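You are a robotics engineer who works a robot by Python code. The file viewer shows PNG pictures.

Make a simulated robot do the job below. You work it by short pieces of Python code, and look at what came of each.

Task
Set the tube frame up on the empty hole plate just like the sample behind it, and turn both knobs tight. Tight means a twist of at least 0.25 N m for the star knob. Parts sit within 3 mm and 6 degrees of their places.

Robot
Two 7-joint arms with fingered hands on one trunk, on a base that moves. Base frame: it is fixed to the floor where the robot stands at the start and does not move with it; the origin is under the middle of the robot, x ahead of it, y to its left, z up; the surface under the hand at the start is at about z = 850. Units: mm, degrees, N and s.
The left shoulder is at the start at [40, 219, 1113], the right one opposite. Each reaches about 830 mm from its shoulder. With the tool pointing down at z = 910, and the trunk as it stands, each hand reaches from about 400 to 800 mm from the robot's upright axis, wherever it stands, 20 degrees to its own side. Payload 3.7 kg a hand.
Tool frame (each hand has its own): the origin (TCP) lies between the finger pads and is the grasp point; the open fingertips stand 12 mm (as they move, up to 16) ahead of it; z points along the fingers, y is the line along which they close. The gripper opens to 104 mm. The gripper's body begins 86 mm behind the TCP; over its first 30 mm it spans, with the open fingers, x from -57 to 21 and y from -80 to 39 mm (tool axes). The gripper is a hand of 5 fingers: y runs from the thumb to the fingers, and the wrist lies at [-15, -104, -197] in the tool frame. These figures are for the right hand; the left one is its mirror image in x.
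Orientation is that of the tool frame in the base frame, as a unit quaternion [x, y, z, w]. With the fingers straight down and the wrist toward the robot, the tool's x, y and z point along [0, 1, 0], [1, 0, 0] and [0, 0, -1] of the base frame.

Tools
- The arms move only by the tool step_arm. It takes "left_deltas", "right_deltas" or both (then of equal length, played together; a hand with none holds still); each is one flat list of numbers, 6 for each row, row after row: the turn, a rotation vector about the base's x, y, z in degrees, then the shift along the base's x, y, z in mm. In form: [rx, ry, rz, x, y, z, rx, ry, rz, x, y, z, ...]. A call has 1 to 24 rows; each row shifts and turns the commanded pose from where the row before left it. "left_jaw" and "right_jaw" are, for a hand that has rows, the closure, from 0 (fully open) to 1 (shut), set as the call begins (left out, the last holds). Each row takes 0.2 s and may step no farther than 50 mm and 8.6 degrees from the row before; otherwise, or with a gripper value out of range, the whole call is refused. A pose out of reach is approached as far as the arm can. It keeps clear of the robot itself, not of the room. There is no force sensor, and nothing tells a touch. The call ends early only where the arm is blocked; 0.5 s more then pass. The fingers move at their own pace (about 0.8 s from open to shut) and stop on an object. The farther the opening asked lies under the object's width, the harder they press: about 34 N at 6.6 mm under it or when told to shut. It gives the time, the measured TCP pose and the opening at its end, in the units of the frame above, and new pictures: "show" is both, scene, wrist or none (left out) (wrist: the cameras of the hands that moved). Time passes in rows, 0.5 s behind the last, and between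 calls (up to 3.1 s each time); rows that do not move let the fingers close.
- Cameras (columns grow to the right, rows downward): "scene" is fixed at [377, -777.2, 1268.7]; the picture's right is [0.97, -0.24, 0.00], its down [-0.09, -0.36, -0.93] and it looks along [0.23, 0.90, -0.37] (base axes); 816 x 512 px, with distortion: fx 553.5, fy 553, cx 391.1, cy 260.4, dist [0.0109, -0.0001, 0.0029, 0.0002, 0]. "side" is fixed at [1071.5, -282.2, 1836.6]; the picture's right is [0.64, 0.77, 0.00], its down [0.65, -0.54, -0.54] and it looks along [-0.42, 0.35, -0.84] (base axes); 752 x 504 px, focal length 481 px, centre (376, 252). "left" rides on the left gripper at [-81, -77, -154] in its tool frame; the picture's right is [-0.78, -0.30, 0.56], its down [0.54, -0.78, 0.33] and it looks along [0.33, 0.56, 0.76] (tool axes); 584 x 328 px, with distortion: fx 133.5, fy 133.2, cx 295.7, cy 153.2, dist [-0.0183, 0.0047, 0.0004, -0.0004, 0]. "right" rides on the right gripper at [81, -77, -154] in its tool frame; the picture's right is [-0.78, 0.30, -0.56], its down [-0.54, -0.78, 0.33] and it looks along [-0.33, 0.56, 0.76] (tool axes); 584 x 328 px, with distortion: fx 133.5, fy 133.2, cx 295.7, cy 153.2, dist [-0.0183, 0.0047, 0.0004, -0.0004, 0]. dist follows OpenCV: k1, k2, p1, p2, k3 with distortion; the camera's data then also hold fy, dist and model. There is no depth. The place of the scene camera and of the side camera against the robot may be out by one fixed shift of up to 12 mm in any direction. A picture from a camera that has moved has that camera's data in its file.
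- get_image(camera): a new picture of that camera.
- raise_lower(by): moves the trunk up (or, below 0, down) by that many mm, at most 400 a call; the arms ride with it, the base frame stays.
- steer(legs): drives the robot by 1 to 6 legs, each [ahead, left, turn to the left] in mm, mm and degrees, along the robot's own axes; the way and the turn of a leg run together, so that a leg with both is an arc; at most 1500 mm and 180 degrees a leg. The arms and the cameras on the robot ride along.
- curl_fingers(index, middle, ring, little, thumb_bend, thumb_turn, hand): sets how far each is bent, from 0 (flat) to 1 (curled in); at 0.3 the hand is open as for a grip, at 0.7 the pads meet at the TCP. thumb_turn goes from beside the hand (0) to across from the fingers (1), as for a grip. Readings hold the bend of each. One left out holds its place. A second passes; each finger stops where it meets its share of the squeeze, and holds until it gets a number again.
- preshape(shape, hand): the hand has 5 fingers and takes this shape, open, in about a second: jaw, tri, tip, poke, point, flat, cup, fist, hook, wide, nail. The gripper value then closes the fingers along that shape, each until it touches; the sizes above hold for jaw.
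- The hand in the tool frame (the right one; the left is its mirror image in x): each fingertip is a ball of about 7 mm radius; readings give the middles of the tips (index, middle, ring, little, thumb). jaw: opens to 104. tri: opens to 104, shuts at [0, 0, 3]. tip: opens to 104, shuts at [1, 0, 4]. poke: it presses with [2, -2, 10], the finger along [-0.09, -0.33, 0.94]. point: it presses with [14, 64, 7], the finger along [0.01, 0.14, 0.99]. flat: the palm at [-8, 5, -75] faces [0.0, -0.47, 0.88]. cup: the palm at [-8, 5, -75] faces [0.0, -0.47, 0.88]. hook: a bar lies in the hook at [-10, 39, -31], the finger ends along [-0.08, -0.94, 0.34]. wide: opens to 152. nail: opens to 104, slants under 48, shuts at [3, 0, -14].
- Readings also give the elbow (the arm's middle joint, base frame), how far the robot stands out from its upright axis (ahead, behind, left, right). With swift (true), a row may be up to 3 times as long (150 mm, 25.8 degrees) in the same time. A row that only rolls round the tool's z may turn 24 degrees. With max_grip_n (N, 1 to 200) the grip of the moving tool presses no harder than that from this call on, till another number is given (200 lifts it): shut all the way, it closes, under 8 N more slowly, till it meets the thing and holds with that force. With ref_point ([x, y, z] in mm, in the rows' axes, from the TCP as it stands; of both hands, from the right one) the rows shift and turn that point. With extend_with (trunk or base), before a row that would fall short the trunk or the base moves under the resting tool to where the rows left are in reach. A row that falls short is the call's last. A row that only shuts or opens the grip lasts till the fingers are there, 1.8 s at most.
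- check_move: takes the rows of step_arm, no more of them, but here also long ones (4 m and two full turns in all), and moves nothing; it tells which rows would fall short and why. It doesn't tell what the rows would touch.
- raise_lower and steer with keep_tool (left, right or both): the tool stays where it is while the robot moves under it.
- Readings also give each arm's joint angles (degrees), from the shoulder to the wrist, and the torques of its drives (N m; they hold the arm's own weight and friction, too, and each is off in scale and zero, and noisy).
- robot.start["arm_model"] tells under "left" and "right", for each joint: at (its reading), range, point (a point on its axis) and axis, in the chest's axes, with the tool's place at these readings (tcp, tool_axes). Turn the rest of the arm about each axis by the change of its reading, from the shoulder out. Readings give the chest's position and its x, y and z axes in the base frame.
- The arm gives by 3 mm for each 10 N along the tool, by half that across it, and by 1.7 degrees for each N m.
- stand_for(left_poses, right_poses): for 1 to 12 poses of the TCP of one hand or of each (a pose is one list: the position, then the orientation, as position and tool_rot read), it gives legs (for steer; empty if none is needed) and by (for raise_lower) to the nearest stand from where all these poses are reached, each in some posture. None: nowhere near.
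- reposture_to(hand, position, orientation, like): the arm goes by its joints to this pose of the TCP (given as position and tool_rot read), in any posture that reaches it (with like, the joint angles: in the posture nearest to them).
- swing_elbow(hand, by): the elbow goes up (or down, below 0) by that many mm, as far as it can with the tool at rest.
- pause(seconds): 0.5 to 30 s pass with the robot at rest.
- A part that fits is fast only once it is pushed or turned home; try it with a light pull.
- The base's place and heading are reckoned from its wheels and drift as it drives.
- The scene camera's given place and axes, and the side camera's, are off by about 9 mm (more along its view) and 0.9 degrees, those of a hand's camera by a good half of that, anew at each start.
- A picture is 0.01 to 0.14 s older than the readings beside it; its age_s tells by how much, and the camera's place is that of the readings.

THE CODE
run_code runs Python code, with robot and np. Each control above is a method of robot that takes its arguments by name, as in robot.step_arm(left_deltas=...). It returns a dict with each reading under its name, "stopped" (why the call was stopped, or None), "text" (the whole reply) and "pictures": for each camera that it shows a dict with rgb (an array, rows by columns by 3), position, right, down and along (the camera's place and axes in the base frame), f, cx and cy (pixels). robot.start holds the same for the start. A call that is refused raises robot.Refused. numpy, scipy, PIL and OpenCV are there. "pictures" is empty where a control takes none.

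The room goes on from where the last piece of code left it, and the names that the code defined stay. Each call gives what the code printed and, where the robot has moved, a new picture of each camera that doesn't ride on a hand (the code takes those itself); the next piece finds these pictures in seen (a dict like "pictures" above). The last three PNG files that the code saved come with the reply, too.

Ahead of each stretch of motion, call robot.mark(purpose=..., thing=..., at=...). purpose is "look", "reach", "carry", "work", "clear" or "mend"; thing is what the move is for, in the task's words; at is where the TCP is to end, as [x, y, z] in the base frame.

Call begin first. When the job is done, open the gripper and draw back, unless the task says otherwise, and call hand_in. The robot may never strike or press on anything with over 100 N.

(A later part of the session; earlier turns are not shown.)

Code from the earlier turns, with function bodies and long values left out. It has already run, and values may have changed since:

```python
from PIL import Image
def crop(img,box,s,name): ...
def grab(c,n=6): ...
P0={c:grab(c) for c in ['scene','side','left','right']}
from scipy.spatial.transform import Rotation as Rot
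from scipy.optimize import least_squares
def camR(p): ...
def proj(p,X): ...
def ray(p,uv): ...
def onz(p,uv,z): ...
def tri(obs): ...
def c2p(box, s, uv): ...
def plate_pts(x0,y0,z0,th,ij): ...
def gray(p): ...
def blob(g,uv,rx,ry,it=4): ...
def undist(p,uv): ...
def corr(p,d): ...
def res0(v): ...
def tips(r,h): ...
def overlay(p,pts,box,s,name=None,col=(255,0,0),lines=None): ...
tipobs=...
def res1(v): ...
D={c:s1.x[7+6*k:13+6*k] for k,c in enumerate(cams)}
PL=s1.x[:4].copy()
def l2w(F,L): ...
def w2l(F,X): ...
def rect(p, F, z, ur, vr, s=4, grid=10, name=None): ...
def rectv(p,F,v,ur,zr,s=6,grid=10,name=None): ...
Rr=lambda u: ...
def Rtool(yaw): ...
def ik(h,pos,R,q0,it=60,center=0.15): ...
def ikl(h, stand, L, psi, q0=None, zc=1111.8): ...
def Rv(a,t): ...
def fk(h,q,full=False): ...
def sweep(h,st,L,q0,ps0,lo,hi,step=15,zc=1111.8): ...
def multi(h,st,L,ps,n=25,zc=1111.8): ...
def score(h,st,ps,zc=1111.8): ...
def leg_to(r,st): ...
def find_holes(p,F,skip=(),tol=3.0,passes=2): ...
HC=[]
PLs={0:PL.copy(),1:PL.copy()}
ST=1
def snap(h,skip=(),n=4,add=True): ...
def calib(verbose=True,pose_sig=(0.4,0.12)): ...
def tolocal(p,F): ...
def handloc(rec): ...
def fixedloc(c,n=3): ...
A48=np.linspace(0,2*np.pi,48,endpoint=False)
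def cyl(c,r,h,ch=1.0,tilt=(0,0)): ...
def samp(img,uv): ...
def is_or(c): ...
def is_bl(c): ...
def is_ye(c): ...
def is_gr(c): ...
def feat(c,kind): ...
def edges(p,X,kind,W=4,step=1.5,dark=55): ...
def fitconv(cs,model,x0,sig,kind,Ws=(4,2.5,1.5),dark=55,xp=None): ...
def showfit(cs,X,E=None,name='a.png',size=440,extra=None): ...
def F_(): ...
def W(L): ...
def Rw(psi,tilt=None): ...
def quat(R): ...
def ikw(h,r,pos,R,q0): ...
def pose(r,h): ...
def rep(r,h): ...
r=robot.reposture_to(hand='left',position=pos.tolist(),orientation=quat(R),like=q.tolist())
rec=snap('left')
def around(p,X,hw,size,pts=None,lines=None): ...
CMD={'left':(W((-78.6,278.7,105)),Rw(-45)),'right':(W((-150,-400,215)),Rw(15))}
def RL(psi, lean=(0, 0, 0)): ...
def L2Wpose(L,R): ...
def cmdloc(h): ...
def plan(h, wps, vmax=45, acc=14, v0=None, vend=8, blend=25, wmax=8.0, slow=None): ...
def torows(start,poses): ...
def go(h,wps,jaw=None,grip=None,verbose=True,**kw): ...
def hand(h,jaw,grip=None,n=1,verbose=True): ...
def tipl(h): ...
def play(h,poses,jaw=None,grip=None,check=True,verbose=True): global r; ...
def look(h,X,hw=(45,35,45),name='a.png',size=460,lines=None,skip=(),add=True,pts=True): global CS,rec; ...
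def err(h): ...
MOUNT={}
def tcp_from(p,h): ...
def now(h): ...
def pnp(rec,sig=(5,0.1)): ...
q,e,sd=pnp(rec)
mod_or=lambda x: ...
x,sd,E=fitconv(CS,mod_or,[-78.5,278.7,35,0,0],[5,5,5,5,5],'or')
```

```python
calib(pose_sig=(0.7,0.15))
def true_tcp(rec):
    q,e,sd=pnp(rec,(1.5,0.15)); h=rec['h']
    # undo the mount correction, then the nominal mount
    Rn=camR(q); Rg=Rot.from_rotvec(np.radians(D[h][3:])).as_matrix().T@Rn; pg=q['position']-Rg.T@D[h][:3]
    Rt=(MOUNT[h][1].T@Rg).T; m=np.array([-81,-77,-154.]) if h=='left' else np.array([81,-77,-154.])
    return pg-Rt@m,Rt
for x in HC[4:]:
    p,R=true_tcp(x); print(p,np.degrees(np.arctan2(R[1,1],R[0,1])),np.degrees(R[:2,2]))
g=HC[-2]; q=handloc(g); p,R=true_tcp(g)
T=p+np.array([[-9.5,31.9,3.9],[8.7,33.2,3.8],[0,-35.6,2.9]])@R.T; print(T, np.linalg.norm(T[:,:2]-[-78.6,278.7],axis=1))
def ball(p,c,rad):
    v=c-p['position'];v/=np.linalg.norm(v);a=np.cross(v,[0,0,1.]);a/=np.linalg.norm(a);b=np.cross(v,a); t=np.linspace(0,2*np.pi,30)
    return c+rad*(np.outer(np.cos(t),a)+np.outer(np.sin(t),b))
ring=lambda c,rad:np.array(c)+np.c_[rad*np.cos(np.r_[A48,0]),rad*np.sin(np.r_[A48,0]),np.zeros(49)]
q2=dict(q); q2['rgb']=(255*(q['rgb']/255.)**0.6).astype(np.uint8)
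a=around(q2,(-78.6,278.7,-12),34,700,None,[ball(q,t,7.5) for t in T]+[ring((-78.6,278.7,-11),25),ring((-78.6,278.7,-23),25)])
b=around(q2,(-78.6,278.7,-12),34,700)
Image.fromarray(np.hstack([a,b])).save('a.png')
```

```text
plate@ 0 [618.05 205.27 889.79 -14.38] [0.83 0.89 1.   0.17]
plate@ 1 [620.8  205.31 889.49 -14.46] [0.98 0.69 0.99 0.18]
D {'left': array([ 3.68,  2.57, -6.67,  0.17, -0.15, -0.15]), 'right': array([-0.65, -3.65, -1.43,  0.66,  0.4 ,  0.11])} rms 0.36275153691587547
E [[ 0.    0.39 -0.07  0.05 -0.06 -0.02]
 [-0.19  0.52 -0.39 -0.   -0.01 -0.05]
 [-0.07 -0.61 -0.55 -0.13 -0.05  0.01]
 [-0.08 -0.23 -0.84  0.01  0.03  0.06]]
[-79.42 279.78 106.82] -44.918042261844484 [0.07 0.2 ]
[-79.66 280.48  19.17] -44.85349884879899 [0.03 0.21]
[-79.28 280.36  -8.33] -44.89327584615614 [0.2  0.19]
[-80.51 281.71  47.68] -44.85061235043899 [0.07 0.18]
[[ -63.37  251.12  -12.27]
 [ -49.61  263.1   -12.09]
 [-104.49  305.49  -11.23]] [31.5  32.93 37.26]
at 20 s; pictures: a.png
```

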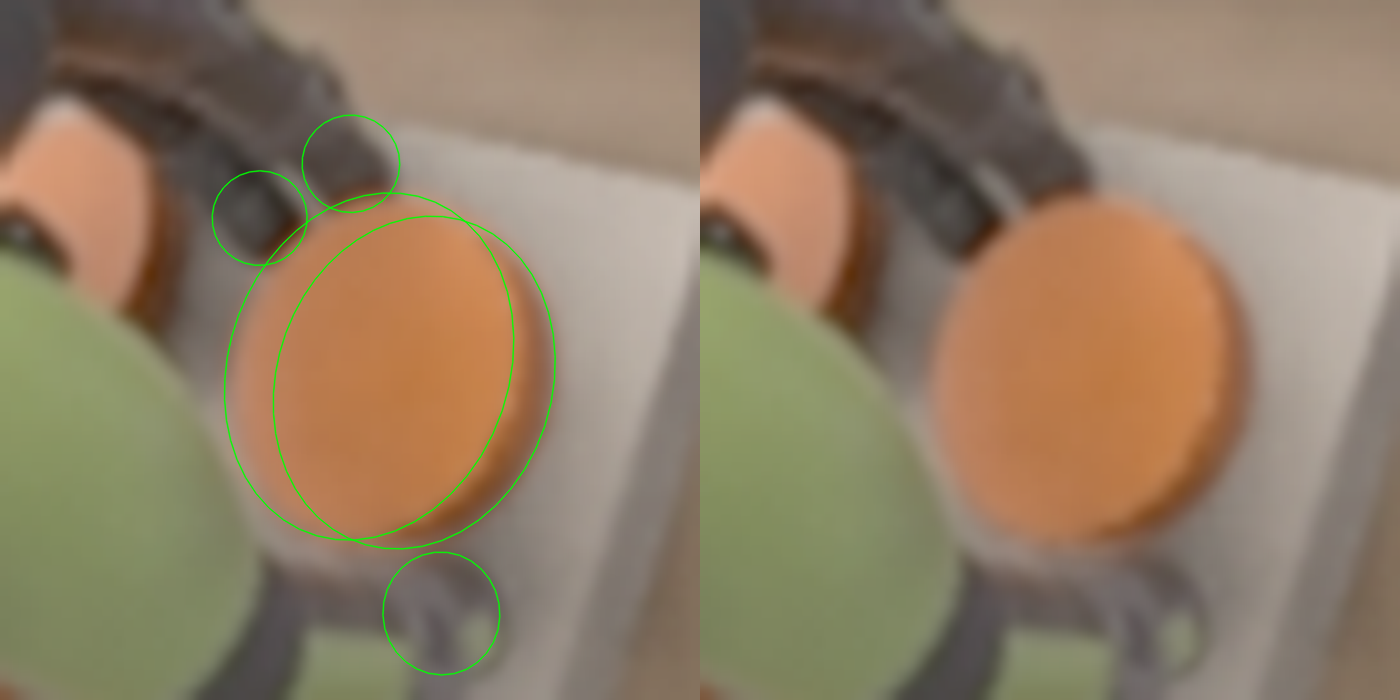

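```python
ZP={0:(892.0,0.5),1:(892.2,0.25)}
def calib(verbose=True,pose_sig=(0.7,0.15)):
    sts=sorted(PLs); n=len(HC); m=4*len(sts)
    def unpack(v): return {s:v[4*i:4*i+4] for i,s in enumerate(sts)},{'left':v[m:m+6],'right':v[m+6:m+12]},v[m+12:].reshape(n,6)
    pre=[(np.array([o[0] for o in x['o']]),np.array([o[1] for o in x['o']])) for x in HC]
    def res(v):
        F,Dh,E=unpack(v); r=[]
        for k,rec in enumerate(HC):
            q=corr(rec['p'],Dh[rec['h']]+E[k])
            r.append((proj(q,plate_pts(*F[rec['st']],pre[k][0]))-pre[k][1]).ravel()/0.2)
            r.append(E[k]/np.repeat(pose_sig,3))
        for h in ('left','right'):
            r.append(Dh[h]/np.array([5,5,5,.5,.5,.5]))
            r.append((proj(corr(P0[h],Dh[h]),[o[0] for o in tipobs[h]])-np.array([o[1] for o in tipobs[h]])).ravel()/1.0)
        r.append((F[0]-PL)/np.array([1.5,1.5,1.5,0.3]))
        for s in sts[1:]: r.append((F[s]-F[0])/np.array([15,15,0.7,1.5]))
        for s in ZP: r.append([(F[s][2]-ZP[s][0])/ZP[s][1]])
        return np.concatenate(r)
    v0=np.r_[np.concatenate([PLs[s] for s in sts]),D['left'],D['right'],np.zeros(6*n)]
    s=least_squares(res,v0,loss='soft_l1',f_scale=2.0,max_nfev=15); F,Dh,E=unpack(s.x)
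    sd=np.sqrt(np.diag(np.linalg.inv(s.jac.T@s.jac)))
    for k in F: PLs[k]=F[k].copy()
    for h in Dh: D[h]=Dh[h].copy()
    if verbose:
        print('plate@',ST,F[ST],sd[4*sts.index(ST):4*sts.index(ST)+4],'D',Dh,'rms %.2f'%np.sqrt(np.mean(s.fun**2)))
calib()
for x in HC[4:]: print(true_tcp(x)[0])
OFF={'left':true_tcp(HC[-1])[0]-cmdloc('left')[0]}; print(OFF)
robot.mark(purpose='mend',thing='orange rest',at=W((-78.6,278.7,-10.6)).tolist())
ps=plan('left',[(np.array([-78.6,278.7,-10.4])-OFF['left'],RL(-45))],vend=4,acc=6,v0=3)
play('left',[CMD['left']]*2+ps,jaw=0.40)
look('left',(-78.6,278.7,-10),hw=(30,25,40)); p,R=true_tcp(rec); print('true',p,p-cmdloc('left')[0])
```

```text
plate@ 1 [620.08 205.51 892.07 -14.43] [1.04 0.77 0.24 0.19] D {'left': array([ 3.05,  1.88, -9.13,  0.18, -0.15, -0.13]), 'right': array([ 0.07, -4.03, -3.66,  0.65,  0.41,  0.13])} rms 0.36
[-78.46 279.77 104.37]
[-78.7  280.46  16.72]
[-78.31 280.34 -10.78]
[-79.55 281.7   45.23]
{'left': array([-1.26,  3.13,  2.17])}
left t 22.9 stop None pos [-77.29 275.62 -11.77] psi -45.08 z-lean [0.26 0.01] gap 63.2 q [ 53.  81. -58. 121.  88. -52.  -9.] bend [0.46, 0.46, 0.95, 0.96, 0.46, 0.99]
   rows 8 err [0.05 0.05 0.8 ]
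true [-77.62 276.72 -10.68] [-0.28  1.15  1.89]
at 23 s; pictures: scene, side, a.png
```

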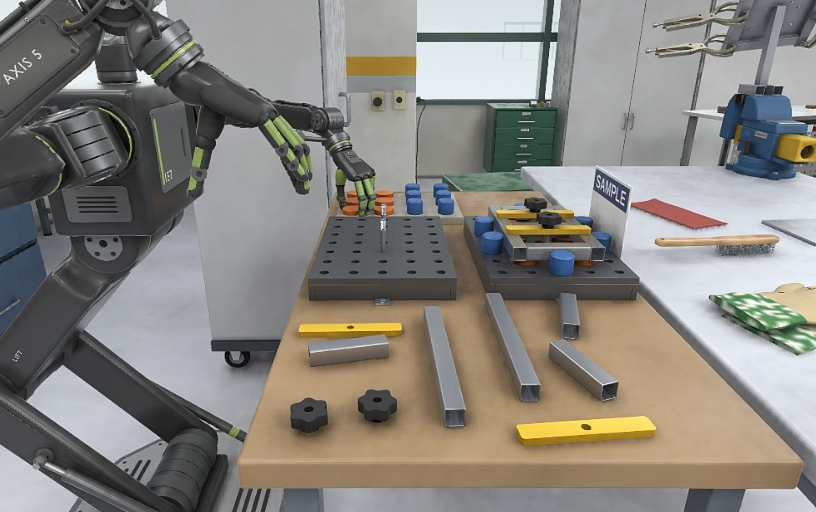

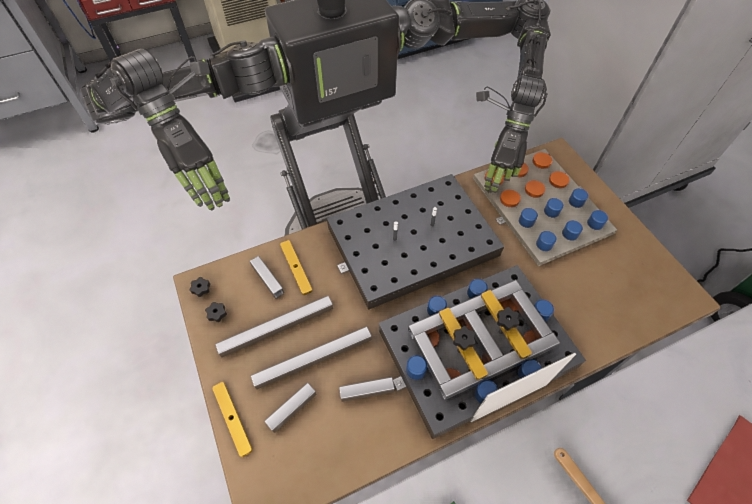

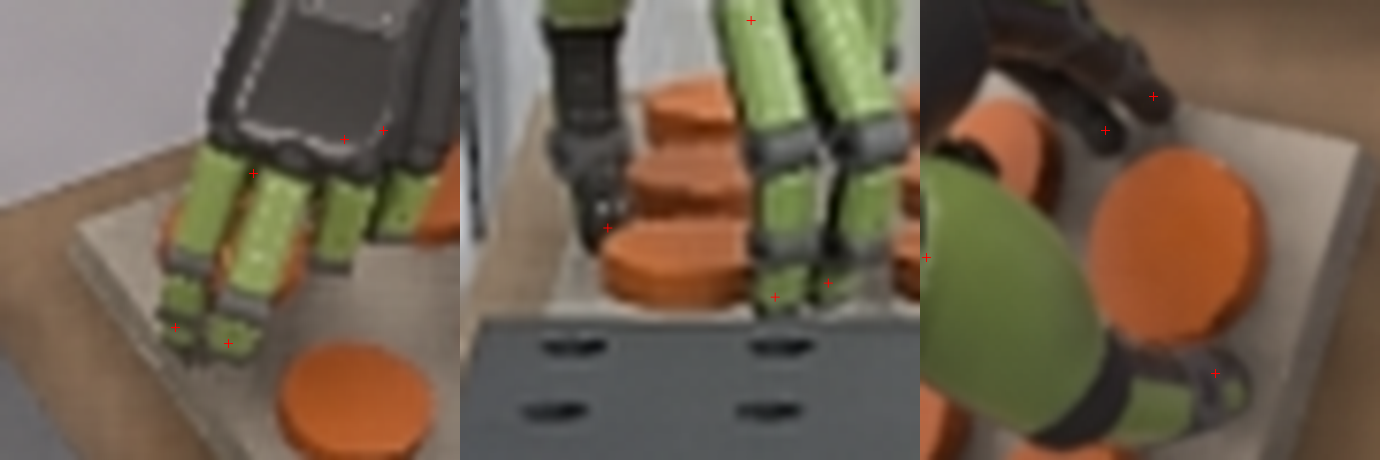

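```python
def nudge(h,d,**kw):
    p,R=cmdloc(h); return go(h,[(p+np.array(d,float),R)],**kw)
nudge('left',(-0.8,1.6,1.7))
rec=snap('left'); print('true',true_tcp(rec)[0])
hand('left',1.0,grip=28); print(r['left_fingertips'])
look('left',(-78.6,278.7,-10),hw=(30,25,40)); p,R=true_tcp(rec); print('true',p,p-cmdloc('left')[0])
```

```text
left t 23.4 stop None pos [-78.45 278.53 -11.17] psi -45.08 z-lean [ 0.16 -0.04] gap 64.7 q [ 53.  82. -58. 121.  89. -52.  -9.] bend [0.46, 0.45, 0.95, 0.96, 0.45, 0.99]
   rows 1 err [-0.31  1.35 -0.3 ]
true [-78.8  278.39 -10.55]
left t 24.3 stop None pos [-78.53 278.41 -10.97] psi -45.08 z-lean [-0.1  -0.06] gap 48.2 q [ 53.  81. -58. 121.  89. -52.  -9.] bend [0.5, 0.54, 0.95, 0.96, 0.52, 1.0]
   rows 1 err [-0.39  1.23 -0.1 ]
[[-8.9, 32.4, 4.4], [9.4, 28.1, 4.0], [25.2, -6.9, -55.4], [36.4, -8.2, -62.4], [0.4, -33.9, 3.4]]
true [-78.84 278.28 -10.48] [-0.69  1.11  0.4 ]
at 24 s; pictures: scene, side, a.png
```

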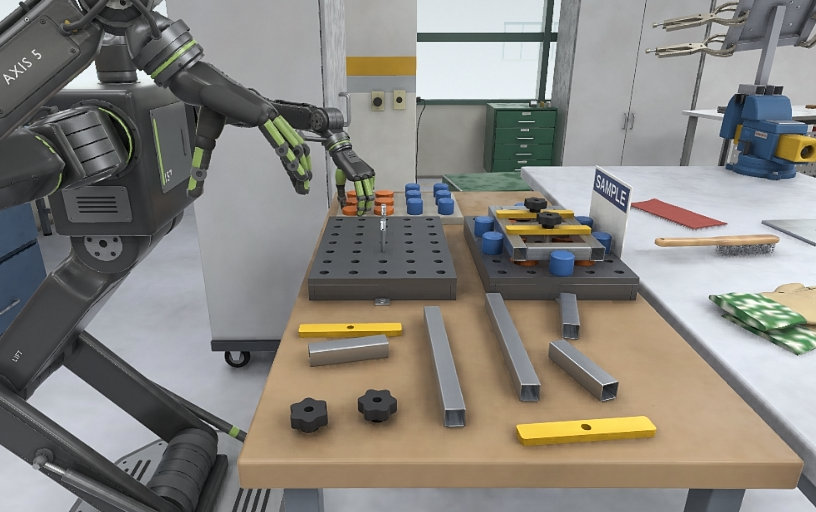

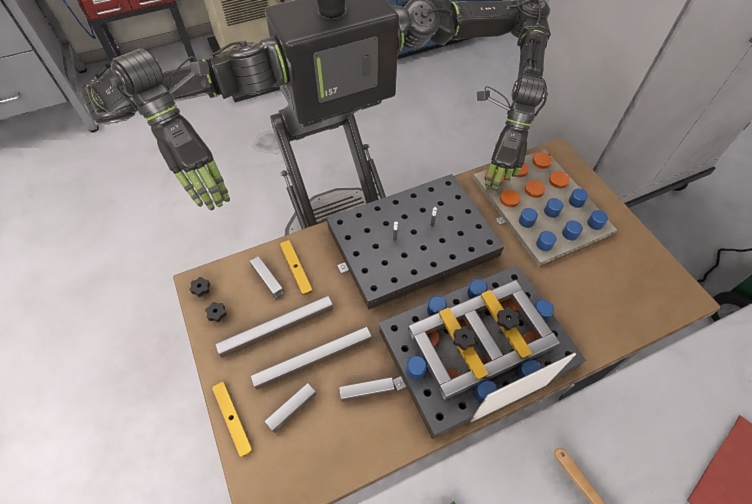

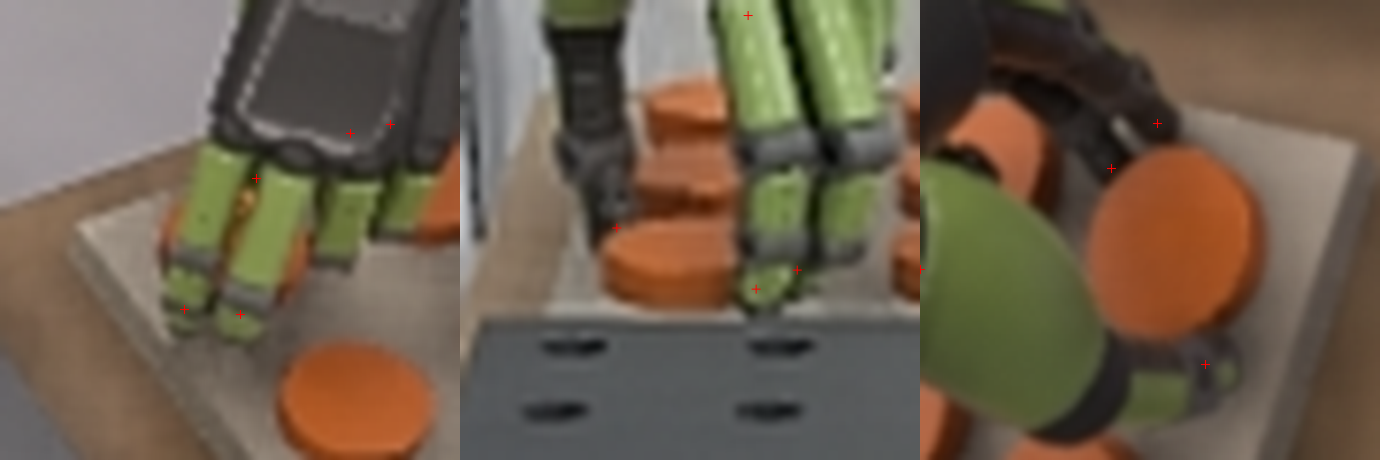

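```python
robot.mark(purpose='carry',thing='orange rest',at=W((50,-100,12)).tolist())
nudge('left',(0,0,56),v0=2.5,acc=4,vend=10); print(r['left_fingertips'])
look('left',(-78.6,278.7,35),hw=(35,28,40),add=True); p,R=true_tcp(rec); print('true',p,p-cmdloc('left')[0])
x,sd,E=fitconv(CS,mod_or,[p[0],p[1],p[2]-12,0,0],[5,5,5,5,5],'or'); print(x,sd,[len(e) for e in E]); showfit(CS,mod_or(x),E,'b.png');
```

```text
left t 26.0 stop None pos [-78.46 278.94  44.73] psi -45.08 z-lean [-0.06  0.1 ] gap 1.2 q [ 59.  82. -53. 121.  94. -61.  -8.] bend [0.69, 0.7, 0.95, 0.96, 0.69, 1.0]
   rows 6 err [-0.32  1.77 -0.4 ]
[[-8.5, 7.5, 4.0], [8.7, 7.1, 4.1], [23.4, -6.6, -55.2], [36.4, -8.2, -62.4], [0.3, -8.5, 2.8]]
true [-79.08 279.72  45.92] [-0.93  2.55  0.79]
[-65.5  276.71  22.25   1.82  -1.23] [2.06 2.67 1.7  4.53 4.52] [5, 6, 5]
at 26 s; pictures: scene, side, a.png, b.png
```

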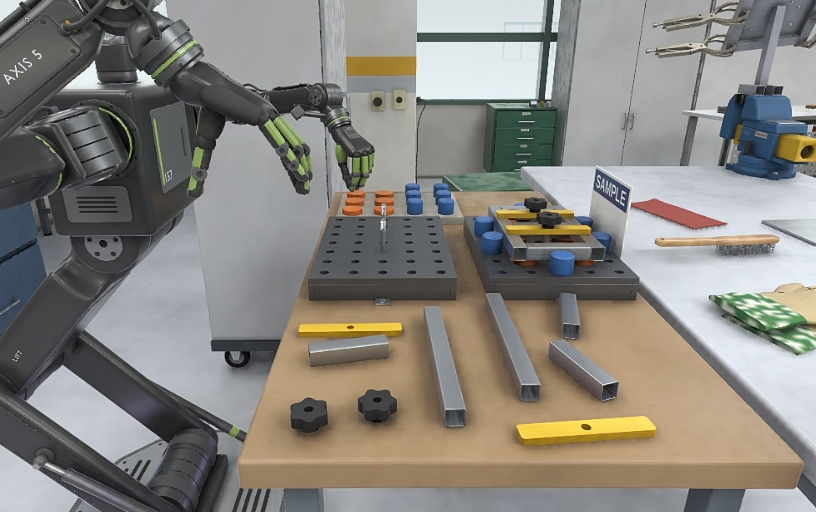

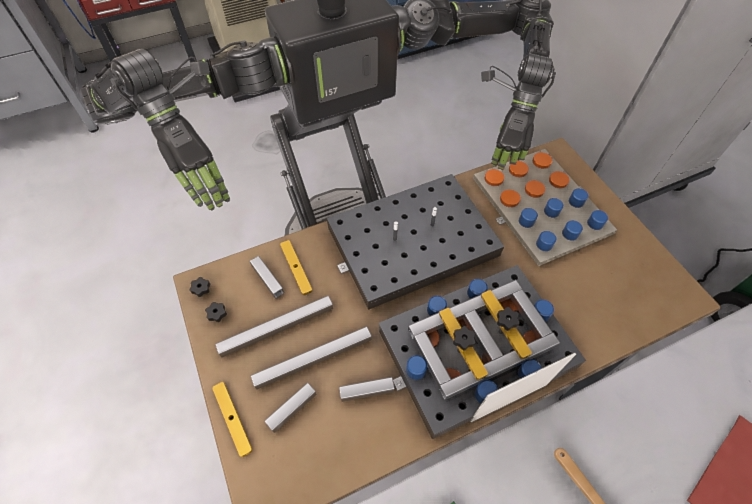

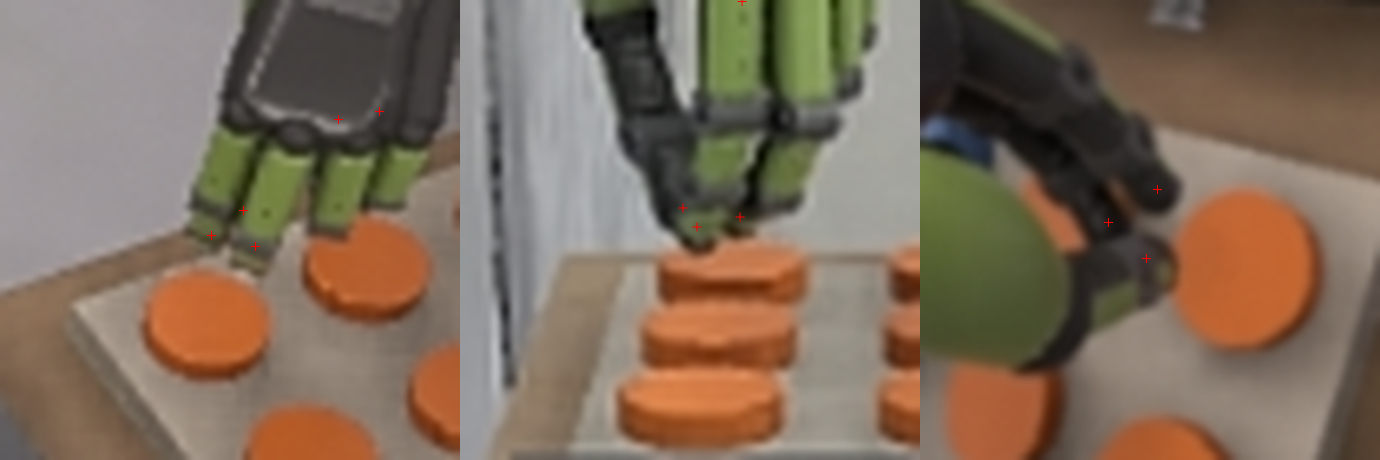

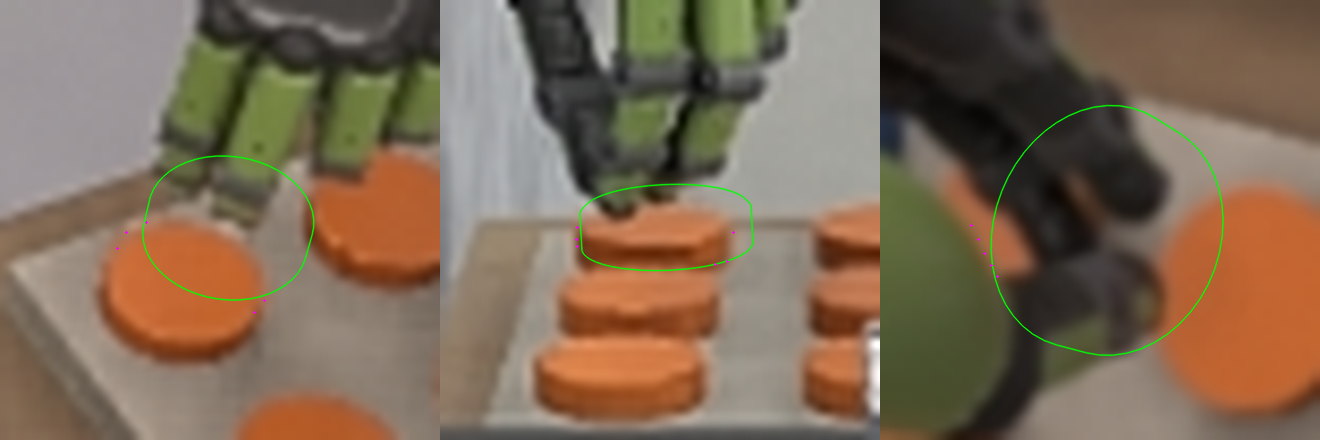

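```python
ims=[]
for g,tp in ((HC[-3],[[-9.1,38.5,3.8],[9.7,39.5,3.7],[0.5,-39.8,2.9]]),(HC[-2],[[-8.9,32.4,4.4],[9.4,28.1,4.0],[0.4,-33.9,3.4]]),(HC[-1],[[-8.5,7.5,4.0],[8.7,7.1,4.1],[0.3,-8.5,2.8]])):
    q=handloc(g); p,R=true_tcp(g); T=p+np.array(tp)@R.T; print(T,np.linalg.norm(T[:,:2]-[-78.6,278.7],axis=1))
    q2=dict(q); q2['rgb']=(255*(q['rgb']/255.)**0.55).astype(np.uint8)
    a=around(q2,p,36,500,None,[ball(q,t,7.5) for t in T]+[ring((-78.6,278.7,-11),25),ring((-78.6,278.7,-23),25)])
    ims.append(np.vstack([a,around(q2,p,36,500)]))
Image.fromarray(np.hstack(ims)).save('a.png')
print(r['left_joint torques'])
```

```text
[[ -57.94  244.78  -14.35]
 [ -43.96  257.39  -14.16]
 [-106.63  306.85  -13.49]] [39.72 40.67 39.72]
[[ -62.12  249.14  -14.88]
 [ -52.27  265.15  -14.43]
 [-102.59  302.47  -13.9 ]] [33.85 29.61 33.77]
[[-79.75 268.42  41.87]
 [-67.9  280.9   41.83]
 [-84.89 285.94  43.14]] [10.34 10.92  9.59]
[7.84, 5.55, 7.51, 0.27, 0.18, 0.71, -0.11]
at 26 s; pictures: a.png
```

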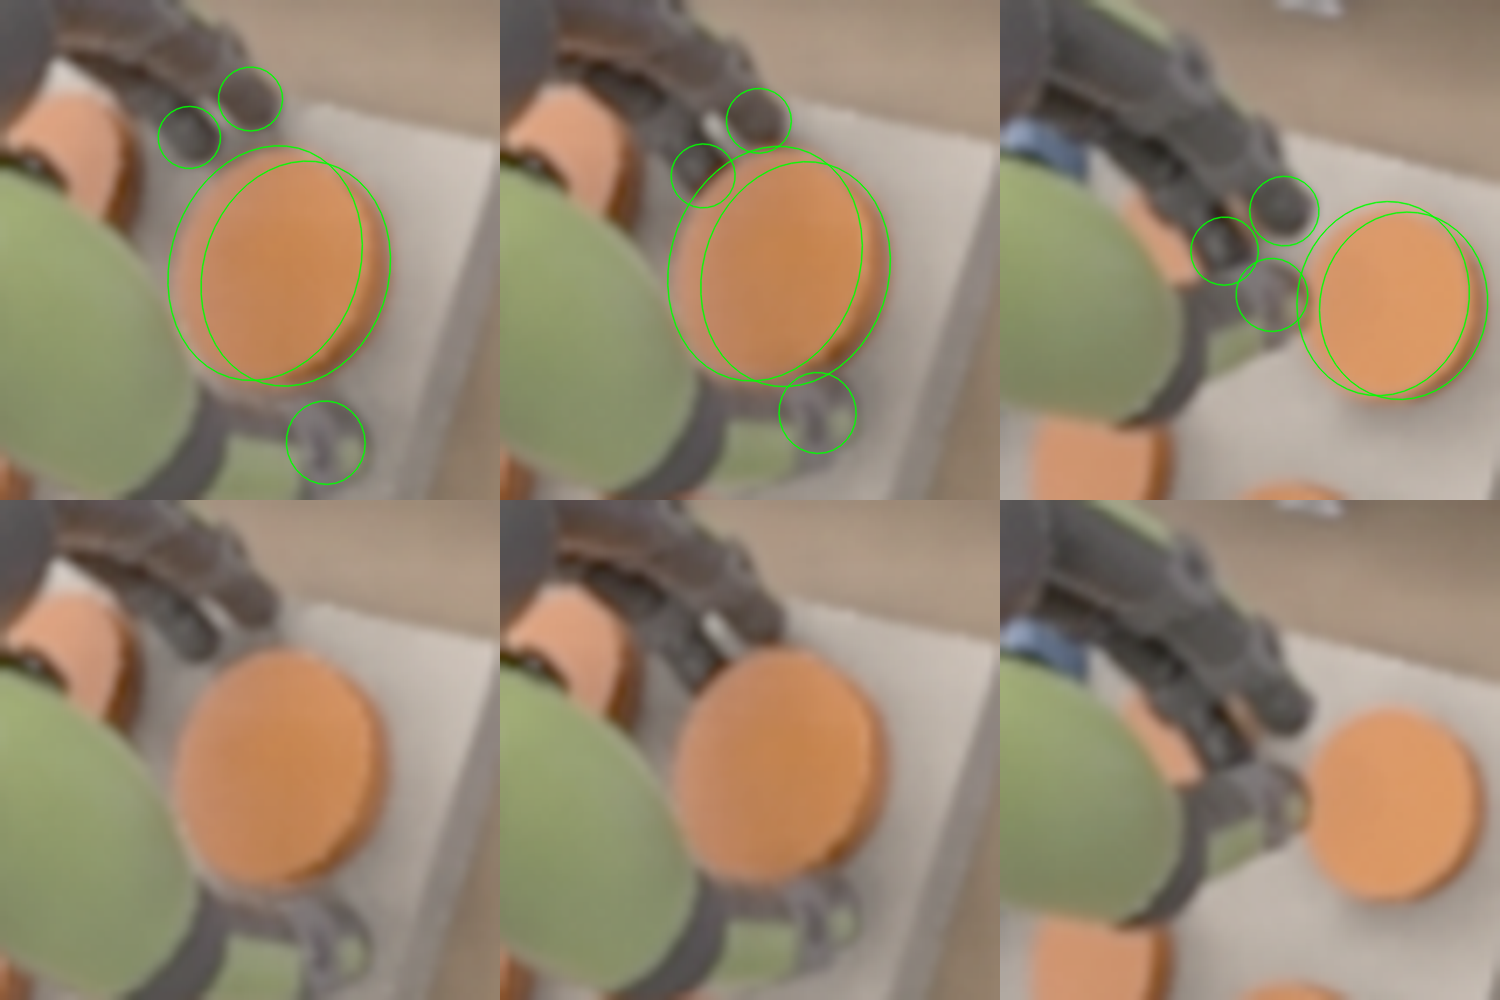

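```python
robot.mark(purpose='mend',thing='orange rest',at=W((-78.6,278.7,-9.3)).tolist())
ps=plan('left',[((-78.2,277.5,-9.7),RL(-45))],vend=3,acc=6,v0=3)
play('left',[CMD['left']]*2+ps,jaw=0.44); print(r['left_fingertips'])
rec=snap('left'); p,R=true_tcp(rec); print('true',p,p-cmdloc('left')[0])
```

```text
left t 29.1 stop None pos [-78.08 279.86 -11.07] psi -45.08 z-lean [-0.06  0.1 ] gap 58.5 q [ 52.  82. -57. 121.  89. -53.  -9.] bend [0.47, 0.47, 0.95, 0.96, 0.47, 1.0]
   rows 8 err [ 0.12  2.36 -1.37]
[[-9.1, 37.0, 4.3], [8.2, 36.2, 4.0], [23.4, -6.6, -55.2], [36.4, -8.2, -62.4], [0.1, -36.6, 3.1]]
true [-79.02 279.16  -8.34] [-0.82  1.66  1.36]
at 29 s; pictures: scene, side
```

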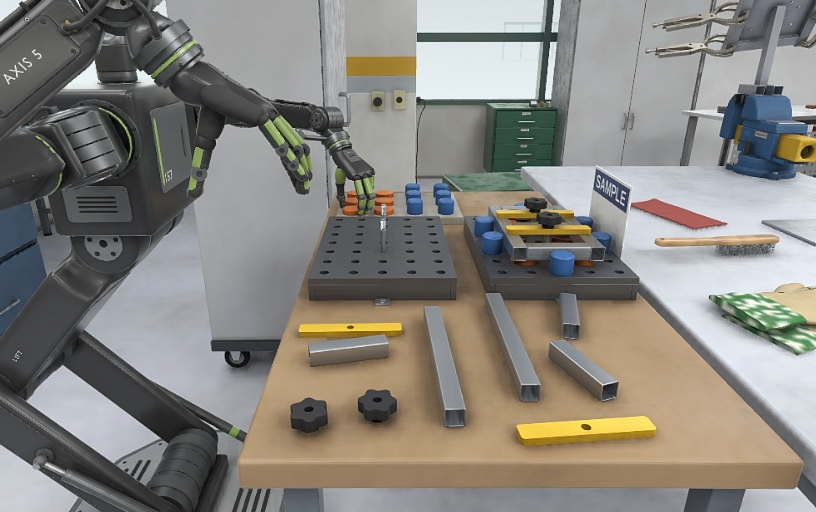

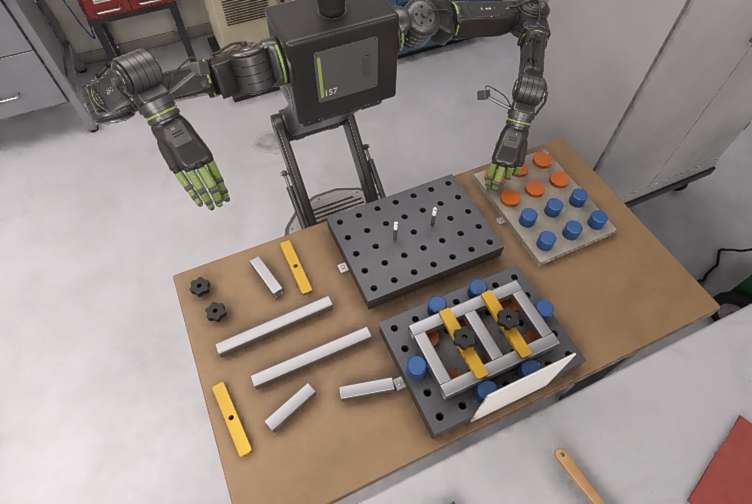

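```python
nudge('left',(0.2,-0.2,-1.1),verbose=False)
rec=snap('left'); p,R=true_tcp(rec); print('true',p,p-cmdloc('left')[0])
hand('left',1.0,grip=28,n=3); print(r['left_fingertips'], r['left_joint torques'])
look('left',(-78.6,278.7,-10),hw=(30,25,36)); p,R=true_tcp(rec); print('true',p,p-cmdloc('left')[0])
T=p+np.array(r['left_fingertips'])[[0,1,4]]@R.T; print(T,np.linalg.norm(T[:,:2]-[-78.6,278.7],axis=1))
```

```text
true [-77.99 278.79  -8.76] [0.01 1.49 2.04]
left t 31.5 stop None pos [-79.15 277.62 -10.97] psi -45.08 z-lean [-0.16  0.04] gap 36.1 q [ 52.  81. -57. 121.  89. -52.  -9.] bend [0.55, 0.56, 1.0, 1.0, 0.55, 1.0]
   rows 3 err [-1.15  0.32 -0.17]
[[-8.6, 25.8, 4.3], [10.1, 24.5, 3.5], [24.3, -6.3, -63.3], [35.7, -7.9, -67.7], [0.7, -29.6, 2.8]] [7.93, 6.83, 7.38, 0.99, -0.1, 0.57, -0.13]
true [-78.38 278.63  -9.13] [-0.38  1.33  1.67]
[[-66.18 254.34 -13.5 ]
 [-53.9  268.5  -12.65]
 [-98.84 300.04 -11.88]] [27.34 26.73 29.41]
at 32 s; pictures: scene, side, a.png
```

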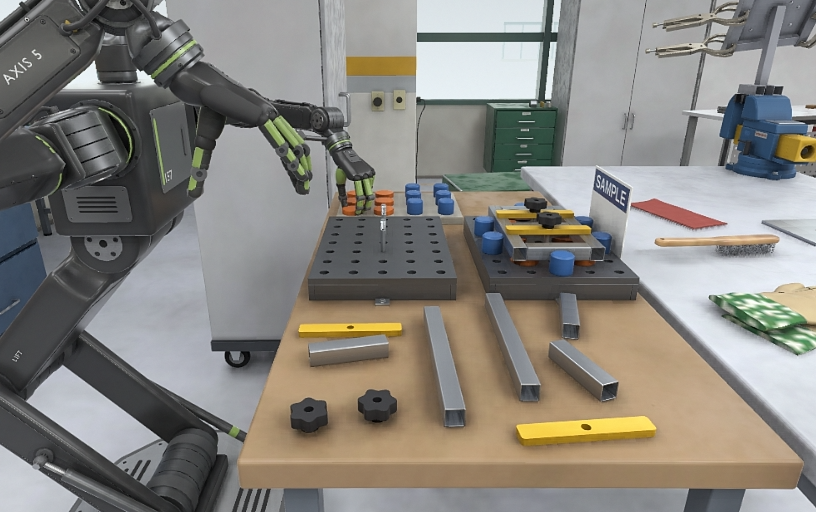

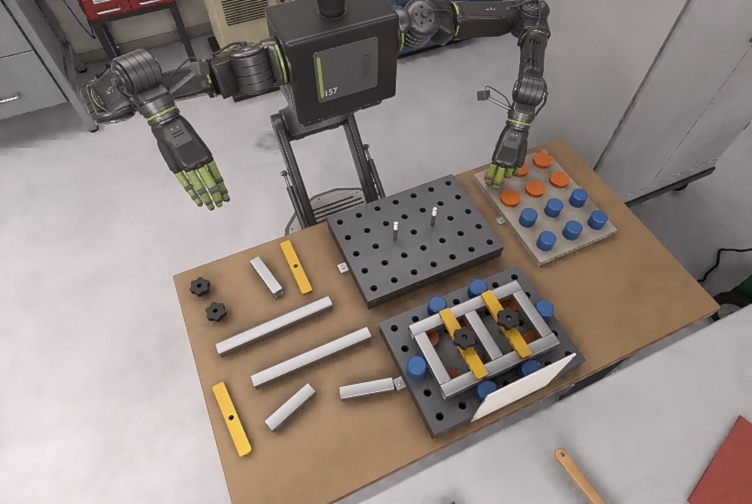

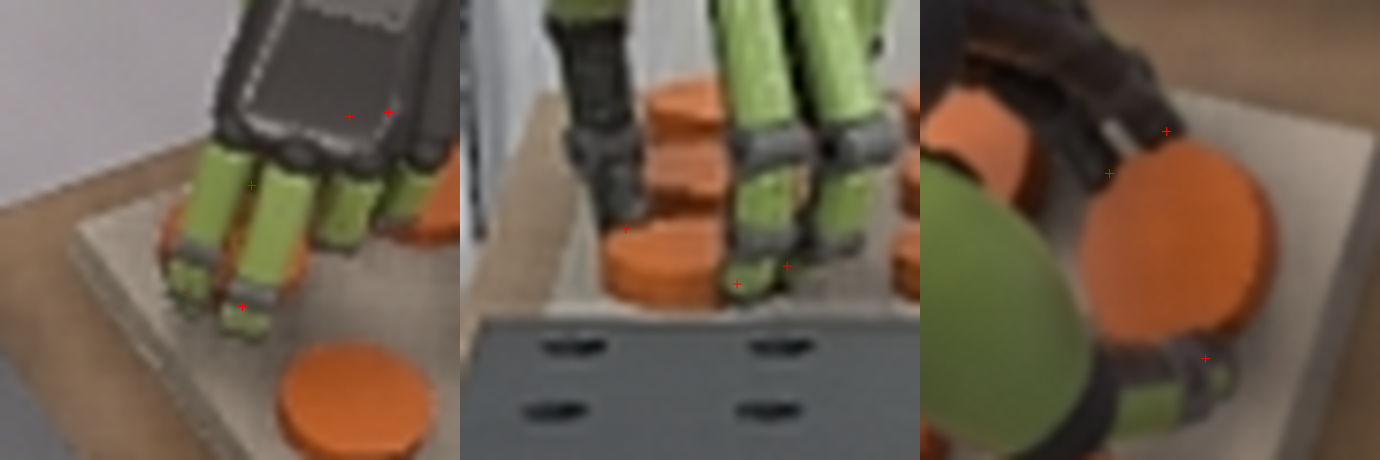

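```python
robot.mark(purpose='carry',thing='orange rest',at=W((50,-100,12)).tolist())
nudge('left',(0,0,8),v0=2.5,acc=2,vend=3); print(r['left_fingertips'], r['left_joint torques'])
look('left',(-78.6,278.7,-5),hw=(30,25,36)); p,R=true_tcp(rec); print('true',p,p-cmdloc('left')[0])
x,sd,E=fitconv(CS,mod_or,[p[0],p[1],p[2]-13,0,0],[5,5,5,5,5],'or'); print(x,sd,[len(e) for e in E]); showfit(CS,mod_or(x),E,'b.png');
```

```text
left t 32.6 stop None pos [-78.45 278.53  -3.17] psi -45.08 z-lean [-0.06  0.1 ] gap 35.5 q [ 53.  81. -56. 121.  90. -54.  -9.] bend [0.55, 0.56, 1.0, 1.0, 0.55, 1.0]
   rows 3 err [-0.45  1.23 -0.37]
[[-8.6, 25.8, 4.3], [8.3, 25.4, 4.2], [25.3, -4.4, -66.0], [37.1, -5.6, -71.6], [1.1, -30.6, 2.9]] [8.27, 7.52, 8.03, 1.54, 0.21, 0.71, 0.02]
true [-78.26 278.5   -1.24] [-0.26  1.2   1.56]
[-79.09 279.16 -15.61   1.46  -1.18] [0.32 0.27 0.36 1.12 1.11] [2, 17, 47]
at 33 s; pictures: scene, side, a.png, b.png
```

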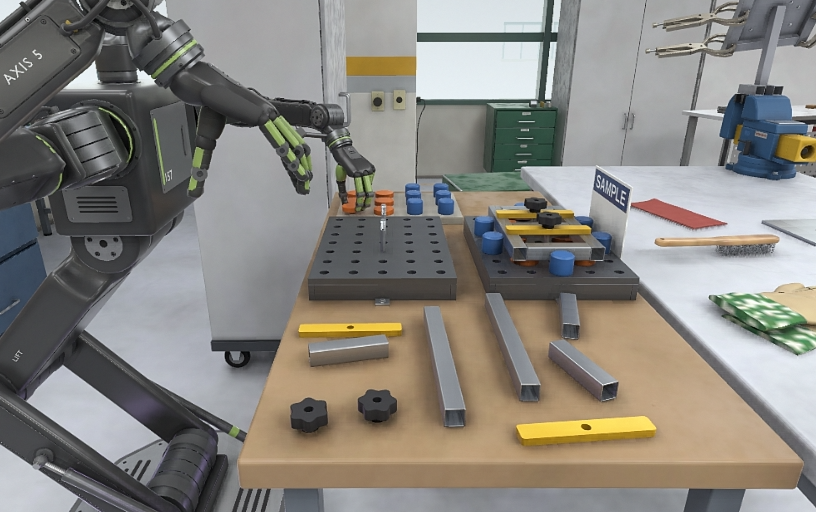

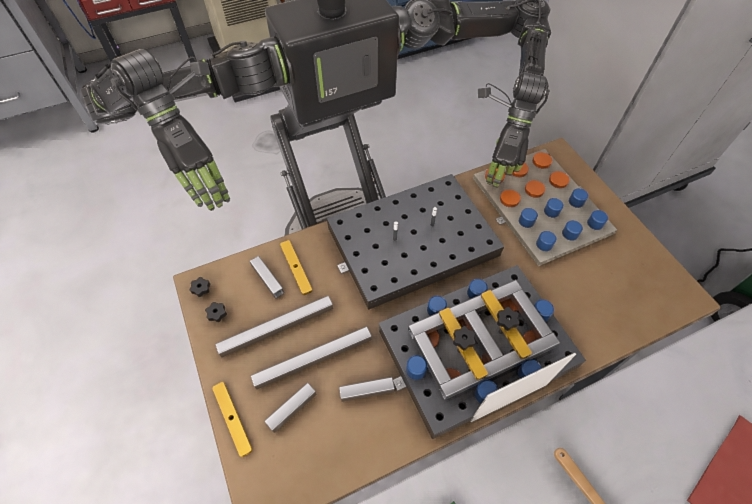

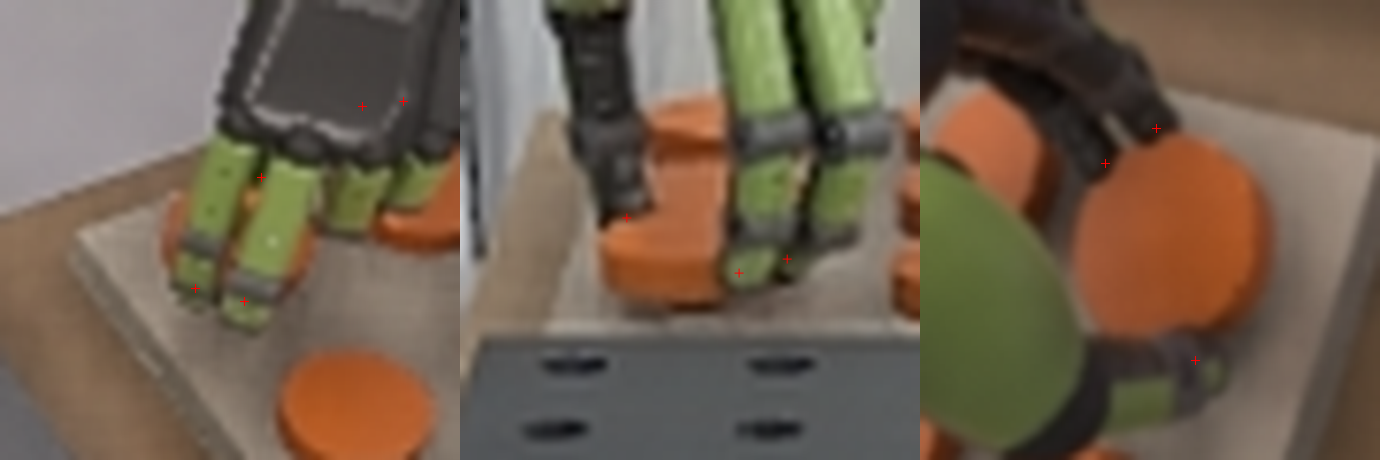

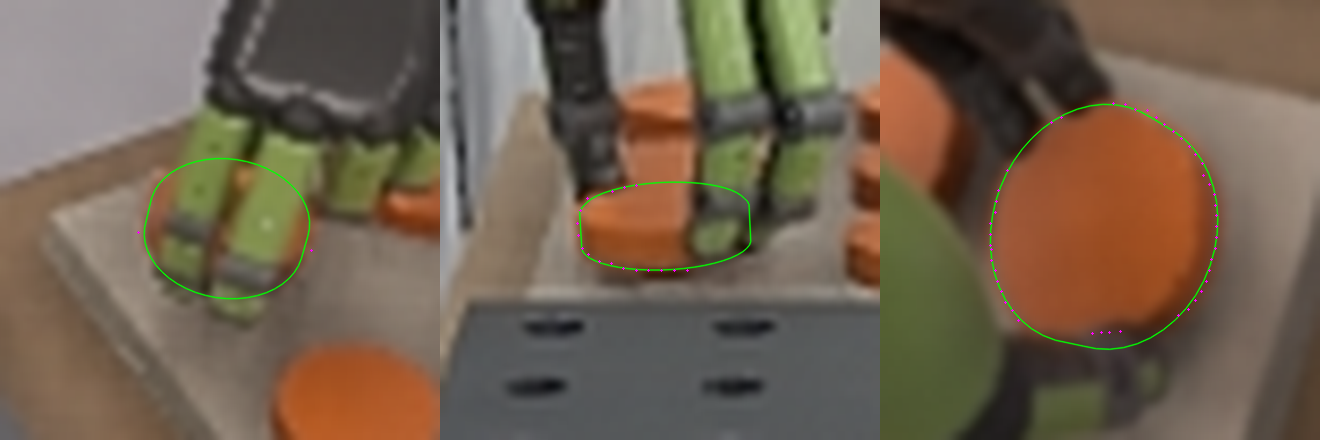

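```python
p0,R0=cmdloc('left')
go('left',[((p0[0],p0[1],112),R0),((50.4,-101.3,112),R0),((50.4,-101.3,42),R0)],v0=5,acc=10,vend=6,blend=45); print(r['left_fingertips'])
look('left',(50,-100,25),hw=(30,30,40)); p,R=true_tcp(rec); print('true',p,p-cmdloc('left')[0],len(rec['o']))
x,sd,E=fitconv(CS,mod_or,[p[0],p[1],p[2]-14,0,0],[5,5,5,5,5],'or'); print(x,sd,[len(e) for e in E]); showfit(CS,mod_or(x),E,'b.png');
```

```text
left t 36.6 stop None pos [  52.33 -100.96   43.33] psi -45.08 z-lean [-0.06  0.1 ] gap 34.9 q [ 80.   9. -72.  82.  62. -70.  26.] bend [0.55, 0.56, 1.0, 1.0, 0.55, 1.0]
   rows 16 err [1.93 0.34 1.33]
[[-8.6, 25.8, 4.3], [8.3, 25.4, 4.2], [25.3, -4.4, -66.0], [37.1, -5.6, -71.6], [0.4, -31.0, 3.4]]
true [ 51.97 -99.59  45.17] [1.57 1.71 3.17] 17
[ 51.04 -98.87  30.44   1.92  -1.6 ] [0.23 0.26 0.22 0.67 0.93] [8, 28, 48]
at 37 s; pictures: scene, side, a.png, b.png
```

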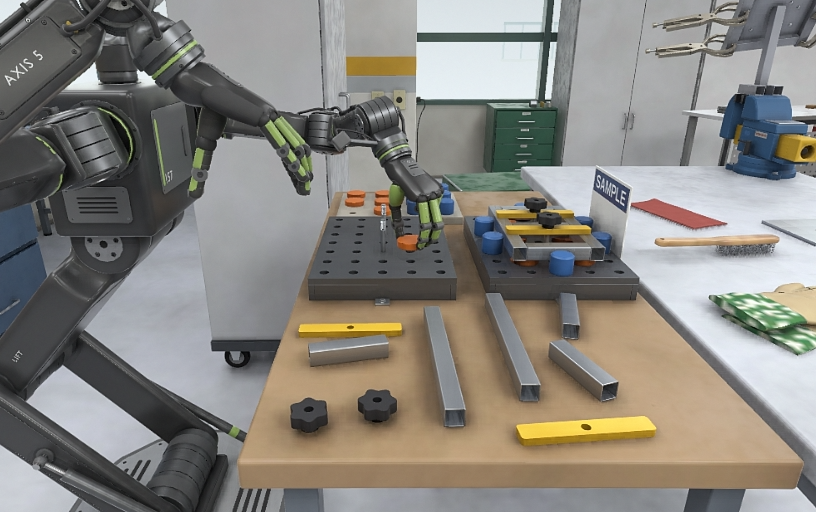

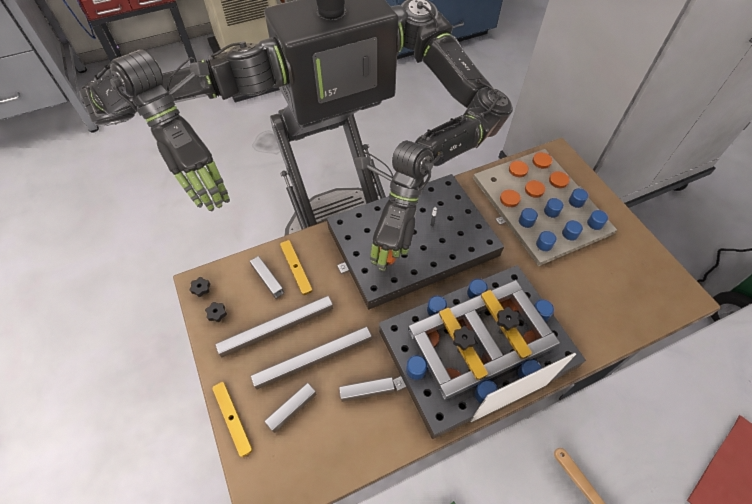

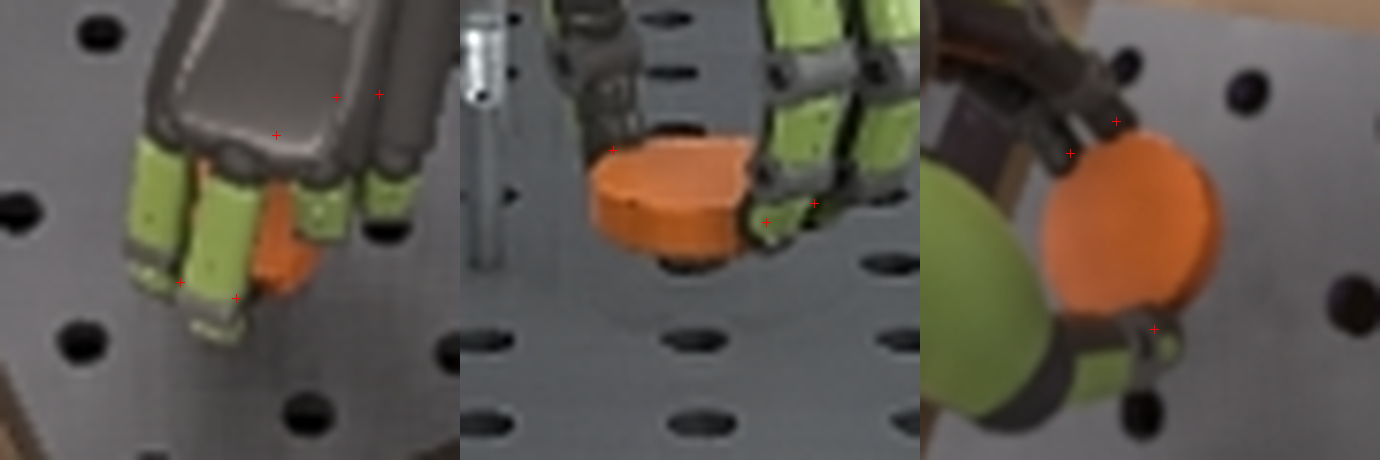

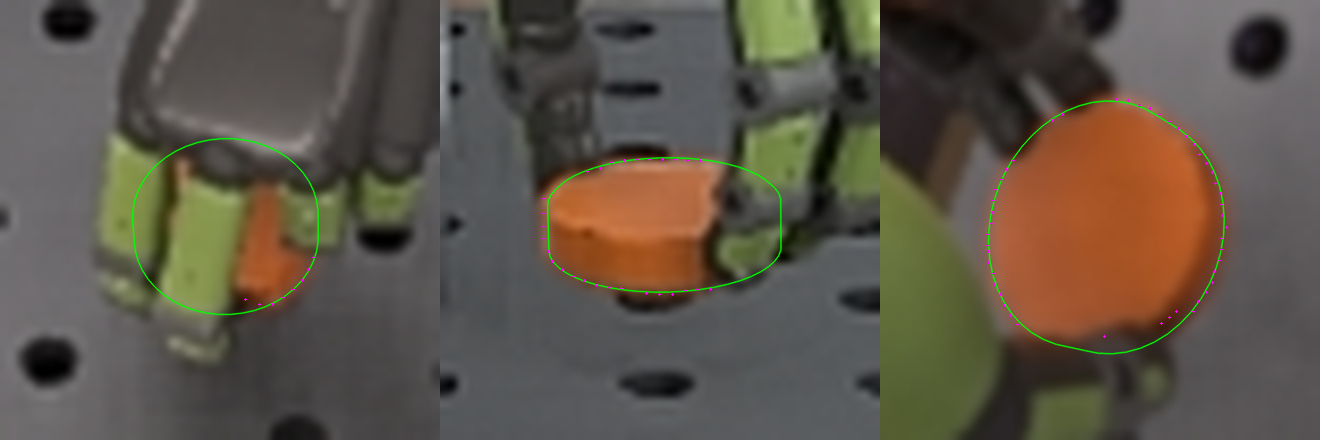

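```python
sc2=fixedloc('scene',8); q=dict(sc2); q['rgb']=np.clip((sc2['rgb'].astype(float)-40)*2.4,0,255).astype(np.uint8)
a=around(q,(51,-99,22),22,700); b=around(CS[0],(-78.6,278.7,-23),22,700,None,[ring((-78.6,278.7,-23),8)])
Image.fromarray(np.hstack([a,b])).save('a.png')
overlay(rec['p'],[o[1] for o in rec['o']],(0,0,584,328),2,'b.png');
```

```text
at 37 s; pictures: a.png, b.png
```

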